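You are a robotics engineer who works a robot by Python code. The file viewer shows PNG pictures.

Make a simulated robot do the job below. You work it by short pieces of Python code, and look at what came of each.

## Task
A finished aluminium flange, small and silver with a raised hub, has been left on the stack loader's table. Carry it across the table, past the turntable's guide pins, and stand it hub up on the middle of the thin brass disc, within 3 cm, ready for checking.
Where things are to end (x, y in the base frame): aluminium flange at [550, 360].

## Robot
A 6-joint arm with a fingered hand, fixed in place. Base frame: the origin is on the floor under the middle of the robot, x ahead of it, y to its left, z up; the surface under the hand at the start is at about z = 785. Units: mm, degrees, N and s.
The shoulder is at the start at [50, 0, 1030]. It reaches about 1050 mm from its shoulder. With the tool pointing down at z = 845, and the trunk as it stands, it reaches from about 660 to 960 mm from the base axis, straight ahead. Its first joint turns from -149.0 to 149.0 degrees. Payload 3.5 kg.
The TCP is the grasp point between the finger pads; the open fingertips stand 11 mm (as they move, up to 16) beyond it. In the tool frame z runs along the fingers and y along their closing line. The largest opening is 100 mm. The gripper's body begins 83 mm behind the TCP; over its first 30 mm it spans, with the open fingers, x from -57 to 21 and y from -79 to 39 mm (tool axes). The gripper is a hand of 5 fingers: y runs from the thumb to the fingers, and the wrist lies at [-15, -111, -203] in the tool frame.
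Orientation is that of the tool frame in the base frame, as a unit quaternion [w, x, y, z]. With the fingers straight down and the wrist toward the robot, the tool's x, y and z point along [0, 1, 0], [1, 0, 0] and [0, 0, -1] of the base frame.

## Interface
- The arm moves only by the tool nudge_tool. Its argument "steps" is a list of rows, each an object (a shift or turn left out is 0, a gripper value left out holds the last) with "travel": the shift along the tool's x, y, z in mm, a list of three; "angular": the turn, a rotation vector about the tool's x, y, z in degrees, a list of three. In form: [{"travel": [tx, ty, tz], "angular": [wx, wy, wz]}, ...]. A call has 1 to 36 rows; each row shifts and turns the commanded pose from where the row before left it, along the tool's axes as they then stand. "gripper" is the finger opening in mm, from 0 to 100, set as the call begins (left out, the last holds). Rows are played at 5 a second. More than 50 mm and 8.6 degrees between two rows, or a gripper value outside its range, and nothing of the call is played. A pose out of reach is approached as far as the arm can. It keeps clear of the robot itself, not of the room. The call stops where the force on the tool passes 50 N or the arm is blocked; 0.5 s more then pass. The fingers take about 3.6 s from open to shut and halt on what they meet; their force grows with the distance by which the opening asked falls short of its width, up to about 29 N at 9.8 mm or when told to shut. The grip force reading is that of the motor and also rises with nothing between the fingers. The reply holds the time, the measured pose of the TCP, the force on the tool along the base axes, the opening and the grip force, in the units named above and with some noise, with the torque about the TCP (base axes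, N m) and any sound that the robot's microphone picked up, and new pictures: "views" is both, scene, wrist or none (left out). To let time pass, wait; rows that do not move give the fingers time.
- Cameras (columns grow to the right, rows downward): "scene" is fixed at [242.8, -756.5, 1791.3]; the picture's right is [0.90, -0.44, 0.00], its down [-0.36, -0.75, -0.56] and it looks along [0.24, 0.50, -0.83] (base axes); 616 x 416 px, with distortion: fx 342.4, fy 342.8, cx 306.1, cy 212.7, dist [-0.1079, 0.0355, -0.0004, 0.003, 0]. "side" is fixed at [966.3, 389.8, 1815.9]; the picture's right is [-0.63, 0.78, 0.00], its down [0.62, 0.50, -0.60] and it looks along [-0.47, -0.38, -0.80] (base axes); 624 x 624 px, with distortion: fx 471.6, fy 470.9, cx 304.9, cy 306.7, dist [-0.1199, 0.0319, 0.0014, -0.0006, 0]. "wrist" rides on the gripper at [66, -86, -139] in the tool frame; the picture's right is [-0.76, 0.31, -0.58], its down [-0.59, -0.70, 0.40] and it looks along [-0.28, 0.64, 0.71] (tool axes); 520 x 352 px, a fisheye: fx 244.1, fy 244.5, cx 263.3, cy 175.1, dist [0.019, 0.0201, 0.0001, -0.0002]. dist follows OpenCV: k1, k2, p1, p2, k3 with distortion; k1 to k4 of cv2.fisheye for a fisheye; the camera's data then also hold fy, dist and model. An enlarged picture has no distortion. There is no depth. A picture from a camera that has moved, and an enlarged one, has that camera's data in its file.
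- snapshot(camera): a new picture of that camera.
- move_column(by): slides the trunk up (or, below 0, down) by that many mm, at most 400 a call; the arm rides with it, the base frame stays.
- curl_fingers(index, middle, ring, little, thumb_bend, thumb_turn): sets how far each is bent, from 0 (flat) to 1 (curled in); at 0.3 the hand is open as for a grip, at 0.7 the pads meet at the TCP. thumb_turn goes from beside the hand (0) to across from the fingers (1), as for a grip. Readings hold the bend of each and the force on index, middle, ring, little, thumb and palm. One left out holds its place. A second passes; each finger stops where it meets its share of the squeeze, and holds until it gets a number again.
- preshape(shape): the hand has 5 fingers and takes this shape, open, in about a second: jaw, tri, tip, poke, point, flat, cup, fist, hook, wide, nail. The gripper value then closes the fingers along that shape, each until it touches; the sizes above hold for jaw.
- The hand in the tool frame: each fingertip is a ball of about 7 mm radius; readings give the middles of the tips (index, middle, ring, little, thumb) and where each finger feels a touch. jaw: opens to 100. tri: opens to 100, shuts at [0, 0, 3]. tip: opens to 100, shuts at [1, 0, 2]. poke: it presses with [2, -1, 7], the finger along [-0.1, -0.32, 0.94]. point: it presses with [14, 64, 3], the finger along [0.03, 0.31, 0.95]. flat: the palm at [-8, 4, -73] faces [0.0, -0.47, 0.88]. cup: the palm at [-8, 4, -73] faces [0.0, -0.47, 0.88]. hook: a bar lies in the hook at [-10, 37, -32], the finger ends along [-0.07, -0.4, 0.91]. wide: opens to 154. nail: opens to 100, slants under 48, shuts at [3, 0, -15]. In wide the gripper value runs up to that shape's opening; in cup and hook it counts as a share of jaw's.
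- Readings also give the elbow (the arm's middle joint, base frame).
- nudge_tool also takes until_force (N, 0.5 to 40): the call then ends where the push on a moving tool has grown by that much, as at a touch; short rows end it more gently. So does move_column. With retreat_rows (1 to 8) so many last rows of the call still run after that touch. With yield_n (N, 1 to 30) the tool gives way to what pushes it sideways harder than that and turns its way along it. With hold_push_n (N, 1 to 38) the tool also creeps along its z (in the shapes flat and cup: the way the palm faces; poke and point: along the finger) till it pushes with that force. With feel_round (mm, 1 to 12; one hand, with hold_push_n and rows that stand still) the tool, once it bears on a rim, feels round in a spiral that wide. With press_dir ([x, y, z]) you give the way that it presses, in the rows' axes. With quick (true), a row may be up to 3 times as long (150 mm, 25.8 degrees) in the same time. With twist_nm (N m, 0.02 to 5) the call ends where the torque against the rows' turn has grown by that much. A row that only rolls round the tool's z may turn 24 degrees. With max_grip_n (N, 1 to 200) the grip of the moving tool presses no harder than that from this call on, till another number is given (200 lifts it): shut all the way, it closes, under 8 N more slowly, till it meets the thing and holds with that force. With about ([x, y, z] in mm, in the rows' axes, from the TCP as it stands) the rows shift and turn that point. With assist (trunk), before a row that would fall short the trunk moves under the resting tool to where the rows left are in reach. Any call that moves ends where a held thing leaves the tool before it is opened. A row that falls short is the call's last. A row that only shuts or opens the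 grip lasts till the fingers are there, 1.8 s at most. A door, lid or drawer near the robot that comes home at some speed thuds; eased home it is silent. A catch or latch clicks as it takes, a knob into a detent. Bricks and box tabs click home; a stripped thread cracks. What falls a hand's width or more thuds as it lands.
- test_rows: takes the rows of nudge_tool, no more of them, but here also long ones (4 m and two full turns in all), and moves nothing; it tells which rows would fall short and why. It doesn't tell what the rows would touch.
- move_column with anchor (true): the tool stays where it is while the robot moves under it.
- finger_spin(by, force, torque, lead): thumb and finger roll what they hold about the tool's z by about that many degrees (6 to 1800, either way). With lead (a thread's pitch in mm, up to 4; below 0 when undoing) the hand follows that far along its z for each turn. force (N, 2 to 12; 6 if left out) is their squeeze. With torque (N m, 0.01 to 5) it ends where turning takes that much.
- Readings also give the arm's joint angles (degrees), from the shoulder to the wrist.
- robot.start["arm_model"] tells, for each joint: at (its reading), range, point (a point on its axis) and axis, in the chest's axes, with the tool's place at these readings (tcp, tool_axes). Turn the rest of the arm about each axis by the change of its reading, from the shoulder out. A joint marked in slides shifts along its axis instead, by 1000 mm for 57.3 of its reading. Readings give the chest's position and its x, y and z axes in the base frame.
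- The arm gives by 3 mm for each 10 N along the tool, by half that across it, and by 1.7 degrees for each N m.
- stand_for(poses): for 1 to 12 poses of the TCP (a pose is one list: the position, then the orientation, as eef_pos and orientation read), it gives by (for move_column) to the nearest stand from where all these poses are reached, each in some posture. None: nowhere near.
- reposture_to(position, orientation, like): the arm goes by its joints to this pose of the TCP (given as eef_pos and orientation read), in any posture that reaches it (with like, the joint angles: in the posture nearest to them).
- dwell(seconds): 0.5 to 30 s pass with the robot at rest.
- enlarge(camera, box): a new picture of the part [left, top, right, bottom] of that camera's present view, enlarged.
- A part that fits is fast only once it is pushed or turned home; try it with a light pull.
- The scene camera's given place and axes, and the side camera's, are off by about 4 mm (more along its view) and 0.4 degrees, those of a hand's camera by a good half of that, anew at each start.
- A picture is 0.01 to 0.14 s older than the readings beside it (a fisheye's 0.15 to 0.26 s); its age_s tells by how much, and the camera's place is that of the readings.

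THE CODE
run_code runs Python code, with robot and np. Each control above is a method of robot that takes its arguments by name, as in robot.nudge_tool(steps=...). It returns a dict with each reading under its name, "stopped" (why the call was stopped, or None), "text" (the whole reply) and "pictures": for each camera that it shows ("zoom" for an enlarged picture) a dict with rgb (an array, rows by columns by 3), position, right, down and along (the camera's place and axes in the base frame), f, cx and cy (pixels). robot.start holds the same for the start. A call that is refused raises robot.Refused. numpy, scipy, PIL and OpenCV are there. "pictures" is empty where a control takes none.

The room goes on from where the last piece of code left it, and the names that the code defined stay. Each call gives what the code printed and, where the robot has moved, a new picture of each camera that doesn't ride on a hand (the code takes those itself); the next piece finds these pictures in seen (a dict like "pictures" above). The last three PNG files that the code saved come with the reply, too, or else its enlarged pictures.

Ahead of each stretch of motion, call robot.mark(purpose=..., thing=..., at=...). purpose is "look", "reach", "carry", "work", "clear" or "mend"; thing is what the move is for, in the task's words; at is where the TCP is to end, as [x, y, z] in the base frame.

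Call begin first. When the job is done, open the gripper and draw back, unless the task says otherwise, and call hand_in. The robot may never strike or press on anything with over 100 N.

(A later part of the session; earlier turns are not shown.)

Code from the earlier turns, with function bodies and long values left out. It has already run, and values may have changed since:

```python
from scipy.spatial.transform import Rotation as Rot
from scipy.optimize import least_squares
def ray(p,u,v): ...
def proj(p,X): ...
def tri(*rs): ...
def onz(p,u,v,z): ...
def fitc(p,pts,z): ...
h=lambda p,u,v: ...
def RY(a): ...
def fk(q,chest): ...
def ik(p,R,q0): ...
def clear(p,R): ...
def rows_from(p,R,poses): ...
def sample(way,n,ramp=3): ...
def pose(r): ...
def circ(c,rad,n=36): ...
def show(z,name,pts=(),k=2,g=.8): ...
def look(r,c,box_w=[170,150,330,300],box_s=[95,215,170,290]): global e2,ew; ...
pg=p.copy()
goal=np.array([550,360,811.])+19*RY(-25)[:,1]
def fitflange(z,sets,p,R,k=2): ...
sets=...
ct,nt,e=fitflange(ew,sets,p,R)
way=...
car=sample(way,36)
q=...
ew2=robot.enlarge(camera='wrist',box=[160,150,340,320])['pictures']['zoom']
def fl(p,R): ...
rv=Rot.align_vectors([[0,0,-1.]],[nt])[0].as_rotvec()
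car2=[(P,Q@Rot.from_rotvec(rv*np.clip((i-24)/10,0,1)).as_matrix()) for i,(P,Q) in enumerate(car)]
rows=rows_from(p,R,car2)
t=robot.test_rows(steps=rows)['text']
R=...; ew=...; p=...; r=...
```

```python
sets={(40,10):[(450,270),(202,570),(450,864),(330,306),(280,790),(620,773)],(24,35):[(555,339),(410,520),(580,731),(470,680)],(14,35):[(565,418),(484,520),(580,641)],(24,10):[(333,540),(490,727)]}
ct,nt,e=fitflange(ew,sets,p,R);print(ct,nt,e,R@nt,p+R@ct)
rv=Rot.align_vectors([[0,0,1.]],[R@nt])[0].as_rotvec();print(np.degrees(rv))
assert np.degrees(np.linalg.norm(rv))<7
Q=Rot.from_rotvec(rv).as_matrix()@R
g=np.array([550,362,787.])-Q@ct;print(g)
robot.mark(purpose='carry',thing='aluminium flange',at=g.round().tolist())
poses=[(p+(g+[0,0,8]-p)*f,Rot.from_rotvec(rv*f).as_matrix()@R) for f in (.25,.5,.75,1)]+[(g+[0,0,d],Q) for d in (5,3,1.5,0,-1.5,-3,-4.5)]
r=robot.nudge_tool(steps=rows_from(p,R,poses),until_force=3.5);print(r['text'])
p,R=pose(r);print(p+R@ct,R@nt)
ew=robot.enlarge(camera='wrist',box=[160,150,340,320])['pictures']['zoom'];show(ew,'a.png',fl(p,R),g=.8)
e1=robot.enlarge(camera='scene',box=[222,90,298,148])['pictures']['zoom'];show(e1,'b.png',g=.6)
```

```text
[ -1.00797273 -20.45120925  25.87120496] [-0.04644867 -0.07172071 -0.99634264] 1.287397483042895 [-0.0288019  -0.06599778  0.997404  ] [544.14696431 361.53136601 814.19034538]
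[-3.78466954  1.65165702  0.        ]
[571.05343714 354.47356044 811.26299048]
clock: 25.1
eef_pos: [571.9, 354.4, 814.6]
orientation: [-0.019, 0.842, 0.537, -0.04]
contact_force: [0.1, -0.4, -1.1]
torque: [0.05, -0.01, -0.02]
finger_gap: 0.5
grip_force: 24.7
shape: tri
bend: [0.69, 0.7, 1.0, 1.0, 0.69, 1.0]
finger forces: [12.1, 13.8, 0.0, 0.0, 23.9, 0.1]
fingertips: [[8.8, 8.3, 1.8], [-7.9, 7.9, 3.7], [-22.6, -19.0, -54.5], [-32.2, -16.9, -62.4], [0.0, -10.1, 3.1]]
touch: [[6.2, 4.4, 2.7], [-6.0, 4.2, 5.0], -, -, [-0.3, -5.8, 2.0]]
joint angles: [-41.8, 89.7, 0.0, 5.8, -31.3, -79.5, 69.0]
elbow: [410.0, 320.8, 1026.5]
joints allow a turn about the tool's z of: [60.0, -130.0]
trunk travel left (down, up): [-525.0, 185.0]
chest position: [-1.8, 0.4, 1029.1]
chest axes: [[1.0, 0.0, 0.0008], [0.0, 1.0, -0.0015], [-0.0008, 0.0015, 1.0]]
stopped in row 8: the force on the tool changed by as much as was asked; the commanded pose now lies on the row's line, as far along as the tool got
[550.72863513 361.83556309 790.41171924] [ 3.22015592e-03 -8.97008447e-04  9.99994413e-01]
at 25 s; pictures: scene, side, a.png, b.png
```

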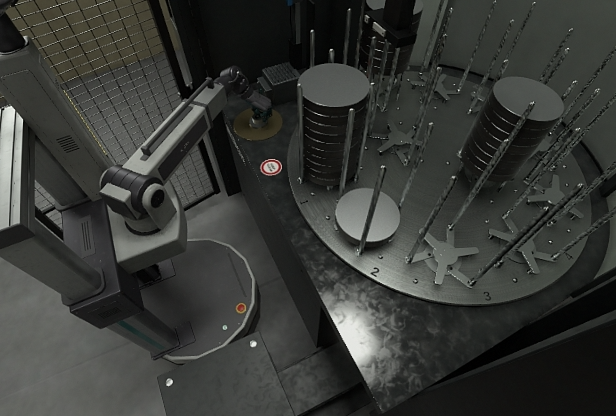

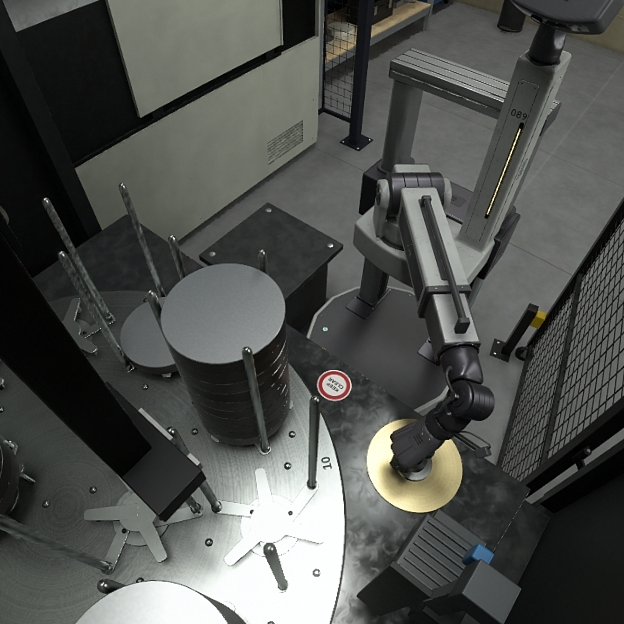

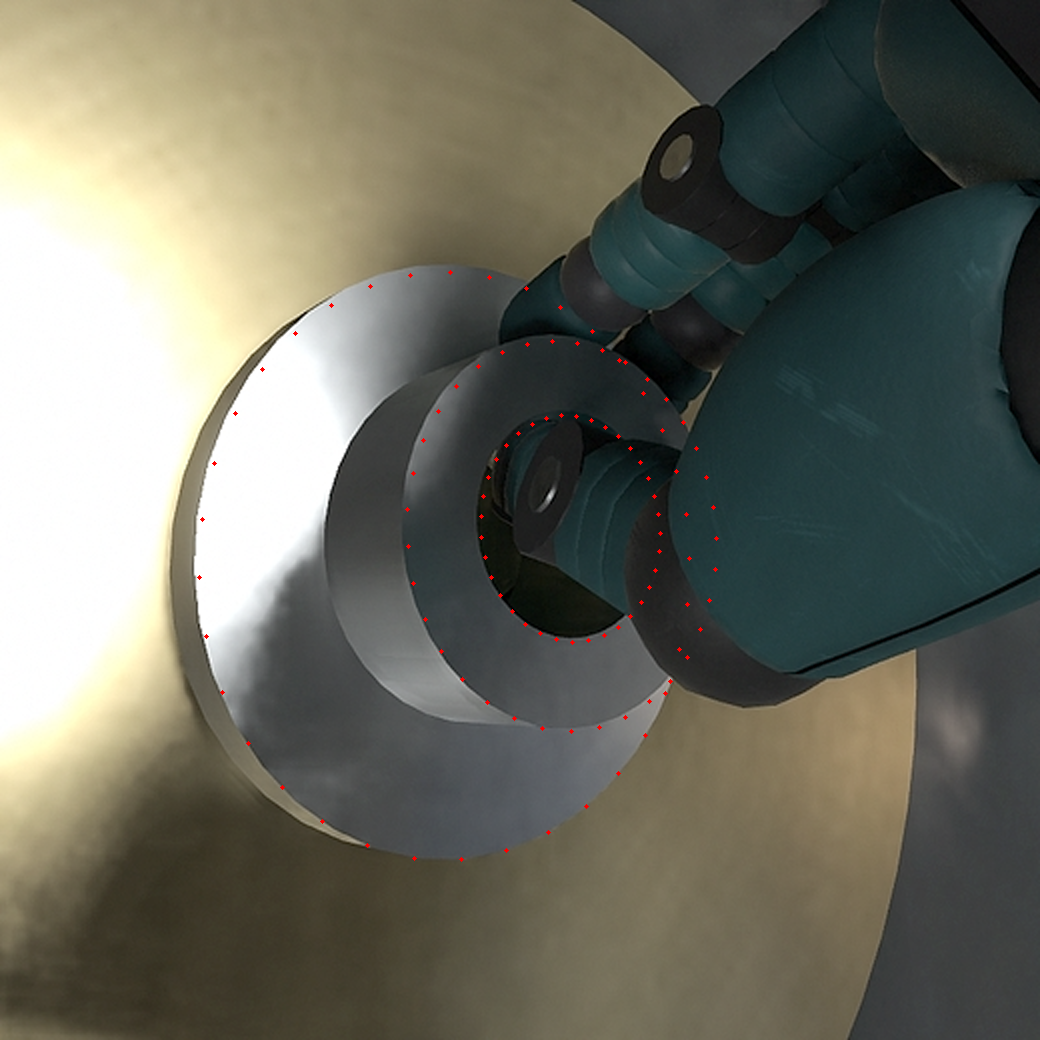

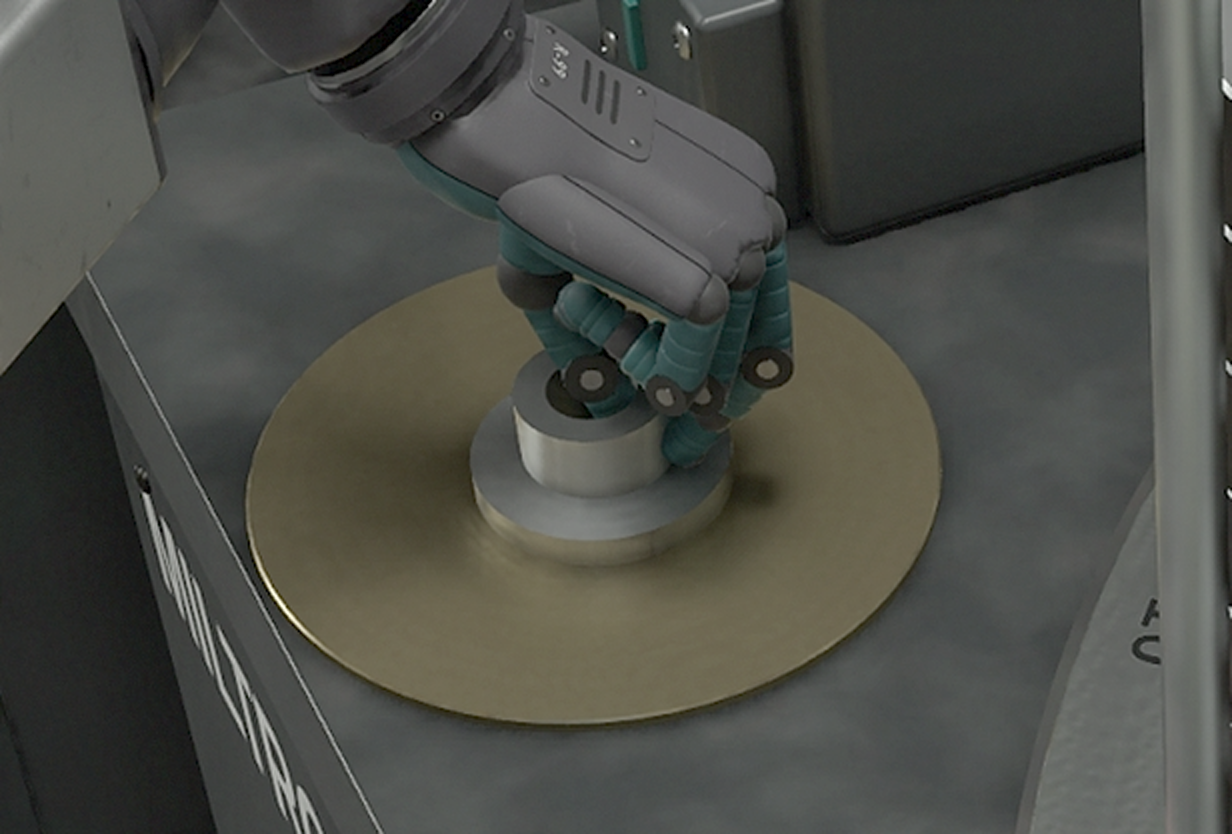

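```python
end=np.array([545,352,965.])
robot.mark(purpose='clear',thing='aluminium flange',at=end.tolist())
r=robot.nudge_tool(steps=[{'travel':[0,0,0]}],gripper=20);print(r['text'])
p,R=pose(r)
if max(r['finger forces'])<2.5 and r['finger_gap']>14:
    r=robot.nudge_tool(steps=rows_from(p,R,[(p+[0,0,d],R) for d in (5,14,27,42)]));print(r['text'])
    p,R=pose(r)
    if max(r['finger forces'])<.5:
        rows=rows_from(p,R,[(p+(end-p)*f,R) for f in (.15,.35,.55,.75,.9,1)])
        t=robot.test_rows(steps=rows)['text'];print(t)
        if t.startswith('every'):
            r=robot.nudge_tool(steps=rows,gripper=100);print(r['text'])
e1=robot.enlarge(camera='scene',box=[222,90,298,148])['pictures']['zoom'];show(e1,'b.png',g=.6)
e2=robot.enlarge(camera='side',box=[350,390,490,530])['pictures']['zoom'];show(e2,'c.png',circ([550,360,798],40))
w1=robot.snapshot(camera='wrist')['pictures']['wrist'];show(w1,'a.png',circ([550,360,798],40),k=3)
```

```text
clock: 26.8
eef_pos: [571.8, 354.1, 814.4]
orientation: [-0.019, 0.842, 0.537, -0.04]
contact_force: [-1.1, -0.4, -0.9]
mean force: [0.22, -0.06, -0.04]
torque: [-0.04, 0.05, -0.01]
finger_gap: 21.7
grip_force: 0.1
shape: tri
bend: [0.63, 0.62, 0.94, 0.97, 0.61, 1.0]
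finger forces: [0.0, 0.1, 0.0, 0.1, 0.3, 0.0]
fingertips: [[7.6, 17.1, 4.2], [-9.0, 16.9, 3.4], [-22.5, -18.3, -41.9], [-32.3, -17.2, -51.5], [-0.5, -18.3, 3.5]]
joint angles: [-41.8, 89.7, 0.0, 5.8, -31.2, -79.5, 68.9]
elbow: [410.0, 320.8, 1026.5]
joints allow a turn about the tool's z of: [60.0, -130.0]
trunk travel left (down, up): [-525.0, 185.0]
chest position: [-1.9, 0.3, 1029.1]
chest axes: [[1.0, 0.0, 0.0009], [0.0, 1.0, -0.0015], [-0.0009, 0.0015, 1.0]]
clock: 28.1
eef_pos: [570.2, 353.6, 855.6]
orientation: [-0.019, 0.842, 0.537, -0.04]
contact_force: [-0.2, 0.2, -0.3]
torque: [-0.06, 0.03, 0.0]
finger_gap: 21.7
grip_force: 0.1
shape: tri
bend: [0.63, 0.62, 0.94, 0.96, 0.61, 1.0]
finger forces: [0.0, 0.0, 0.0, 0.0, 0.0, 0.0]
fingertips: [[7.6, 17.1, 4.2], [-9.0, 16.9, 3.4], [-22.8, -17.1, -41.4], [-31.8, -16.0, -49.2], [-0.5, -18.3, 3.5]]
joint angles: [-41.9, 93.7, 0.0, 5.9, -30.9, -83.0, 66.9]
elbow: [407.7, 320.9, 1059.1]
joints allow a turn about the tool's z of: [50.0, -120.0]
trunk travel left (down, up): [-525.0, 185.0]
chest position: [-1.9, 0.3, 1029.1]
chest axes: [[1.0, 0.0, 0.0009], [0.0, 1.0, -0.0015], [-0.0009, 0.0015, 1.0]]
every row is in reach
fingertips at the last pose, as now bent (base frame): [[565.0, 352.0, 960.0], [558.0, 337.0, 961.0], [525.0, 339.0, 1009.0], [522.0, 330.0, 1017.0], [530.0, 360.0, 964.0]]
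clock: 29.8
eef_pos: [545.1, 352.6, 965.7]
orientation: [-0.019, 0.842, 0.537, -0.04]
contact_force: [-0.1, 0.3, -0.6]
torque: [-0.01, 0.03, 0.0]
finger_gap: 99.5
grip_force: 0.1
shape: tri
bend: [0.3, 0.3, 0.94, 0.96, 0.28, 0.98]
finger forces: [0.1, 0.1, 0.0, 0.0, 0.0, 0.1]
fingertips: [[10.1, 54.9, 0.0], [-9.3, 57.2, 3.6], [-22.8, -17.1, -41.4], [-31.8, -16.0, -49.2], [-0.1, -57.9, 3.1]]
joint angles: [-43.4, 104.7, 0.0, 5.8, -31.0, -93.2, 62.6]
elbow: [389.2, 321.2, 1150.8]
joints allow a turn about the tool's z of: [40.0, -110.0]
trunk travel left (down, up): [-525.0, 185.0]
chest position: [-1.9, 0.3, 1029.1]
chest axes: [[1.0, 0.0, 0.0009], [0.0, 1.0, -0.0015], [-0.0009, 0.0015, 1.0]]
at 30 s; pictures: scene, side, b.png, c.png, a.png
```

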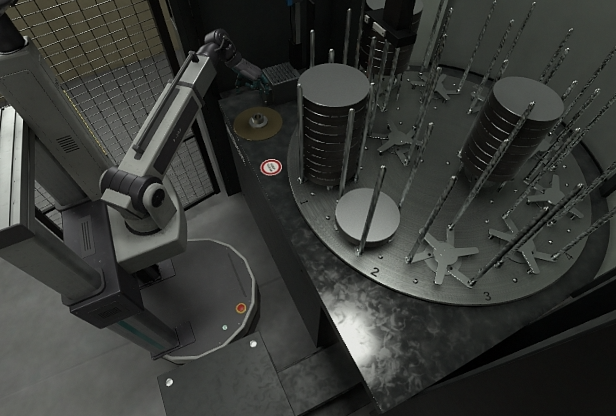

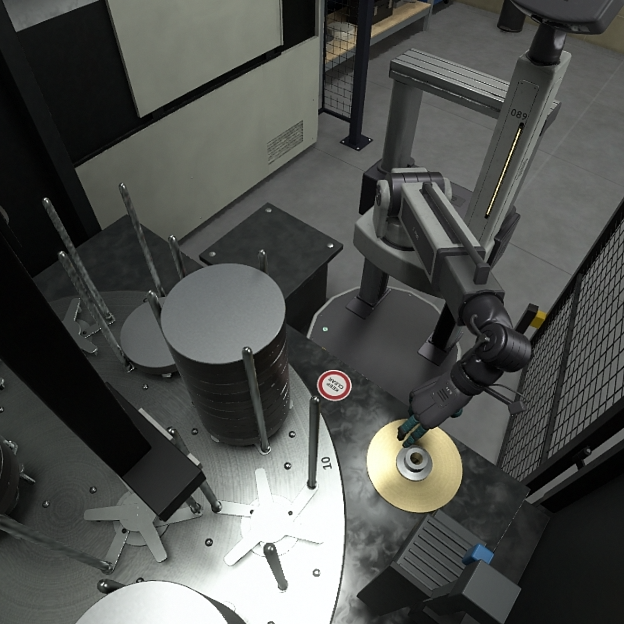

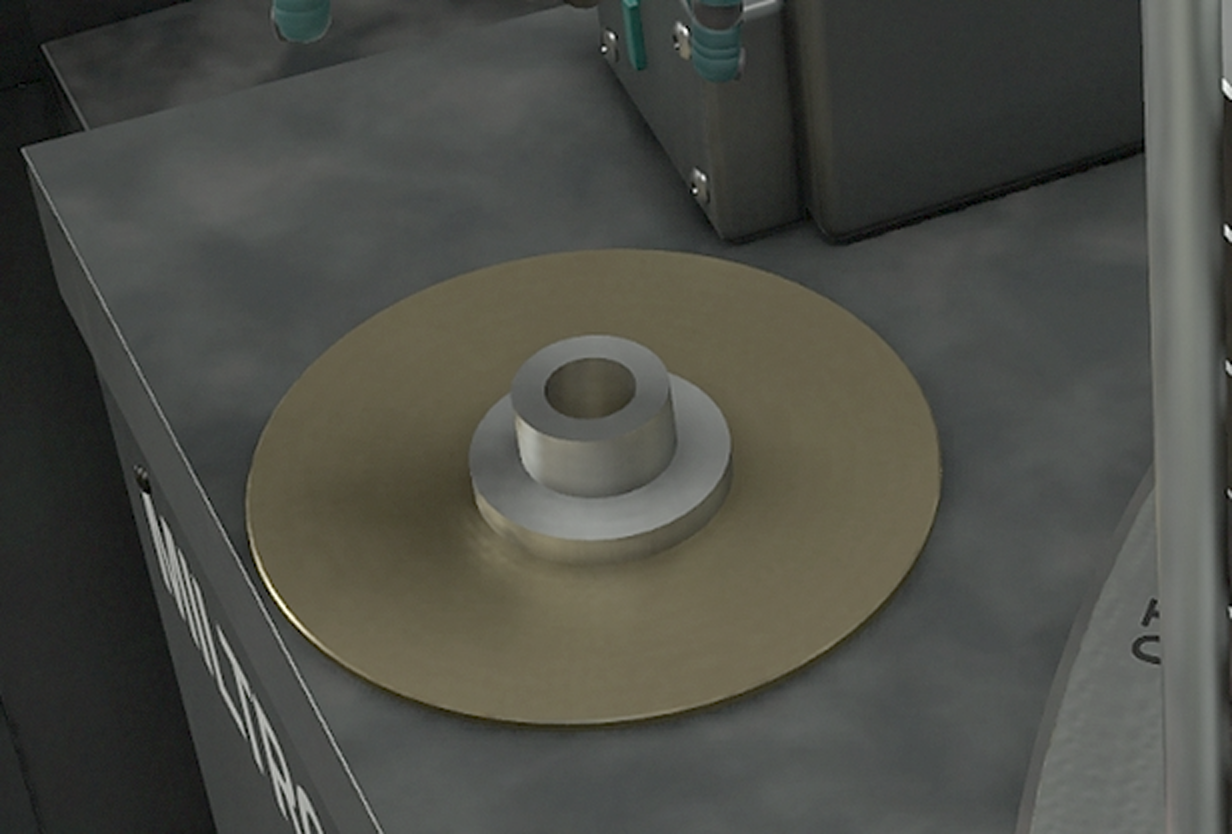

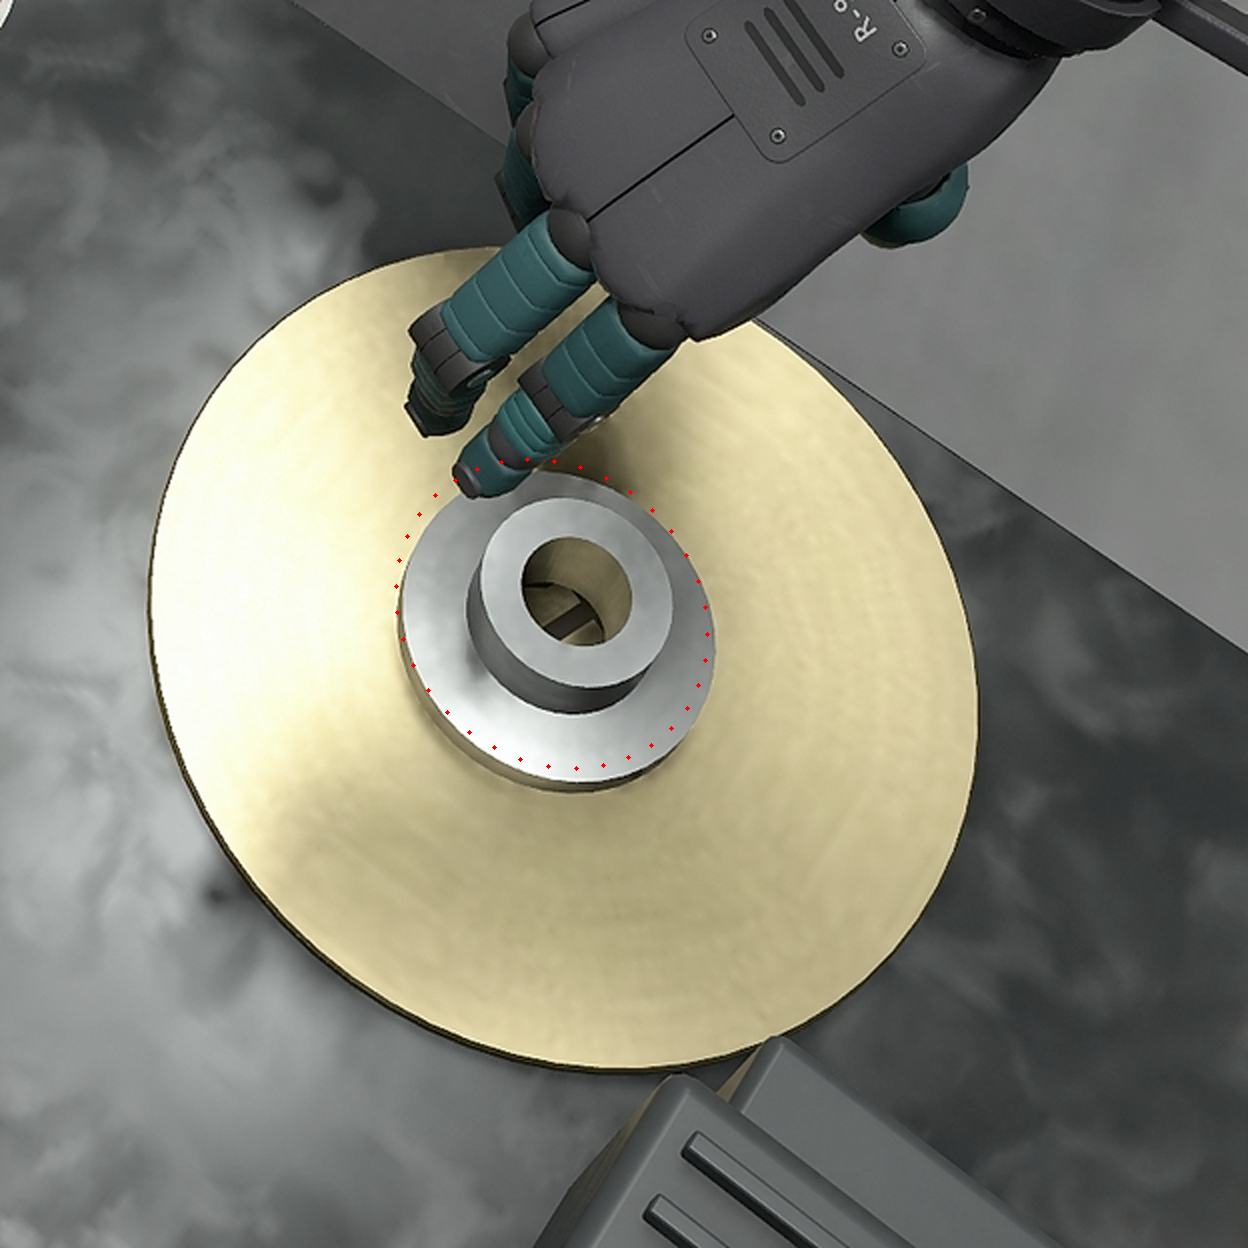

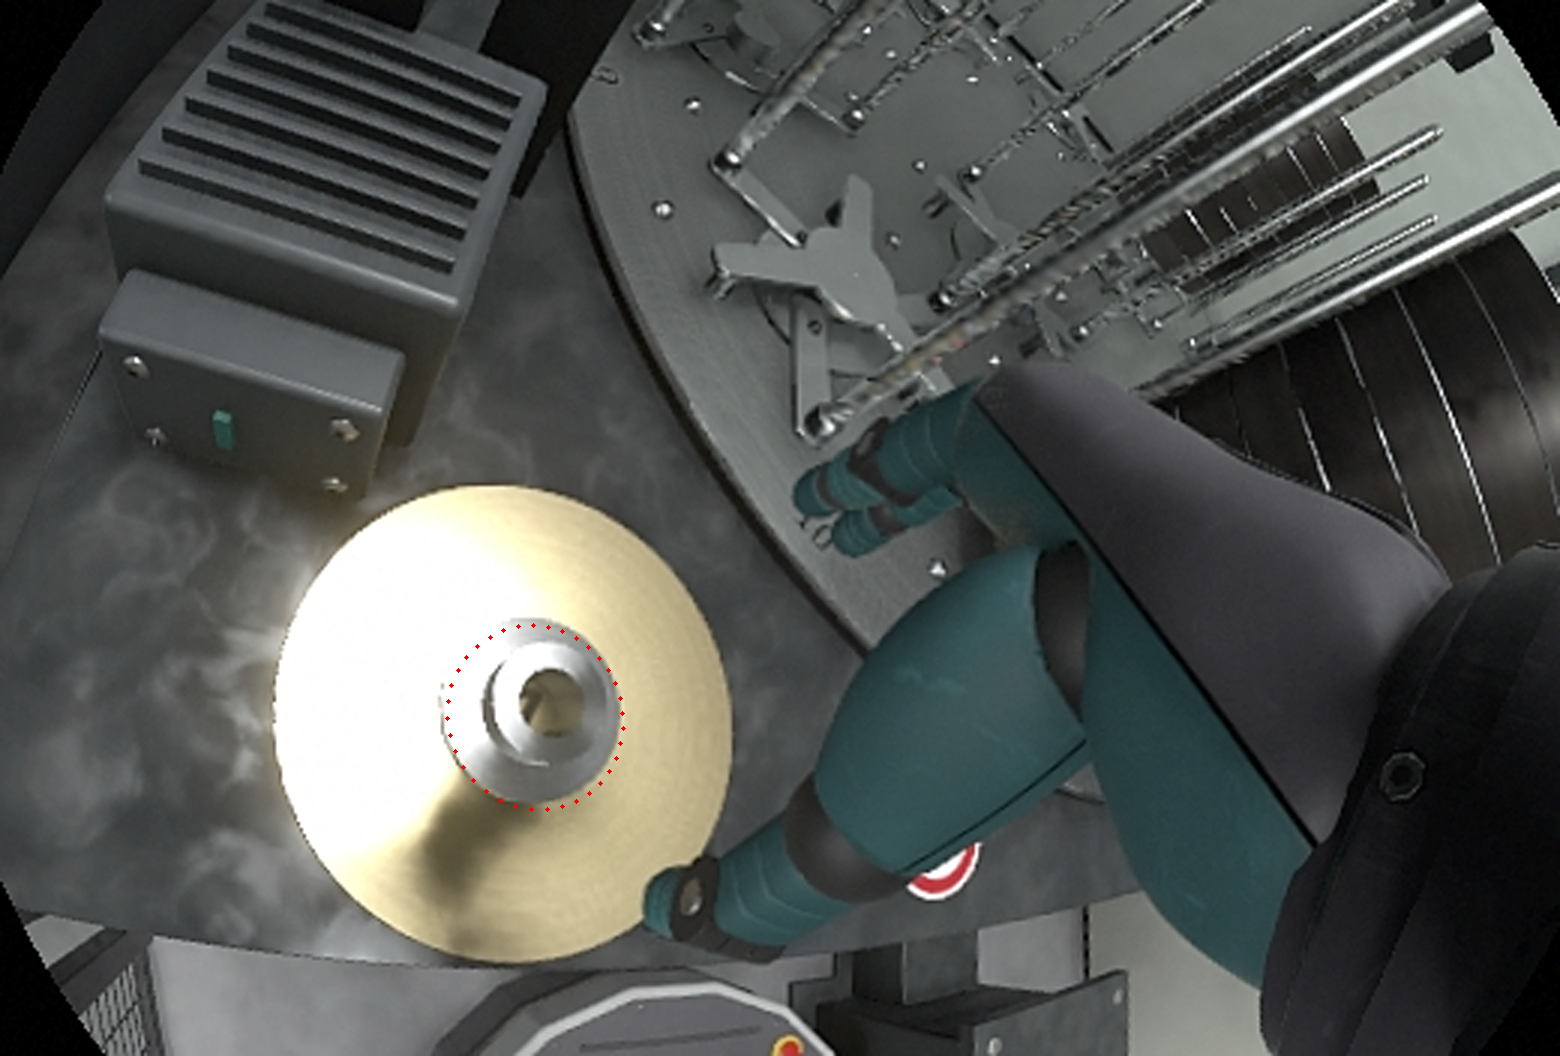

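Request:
hand_in()

```text
Handed in.
```

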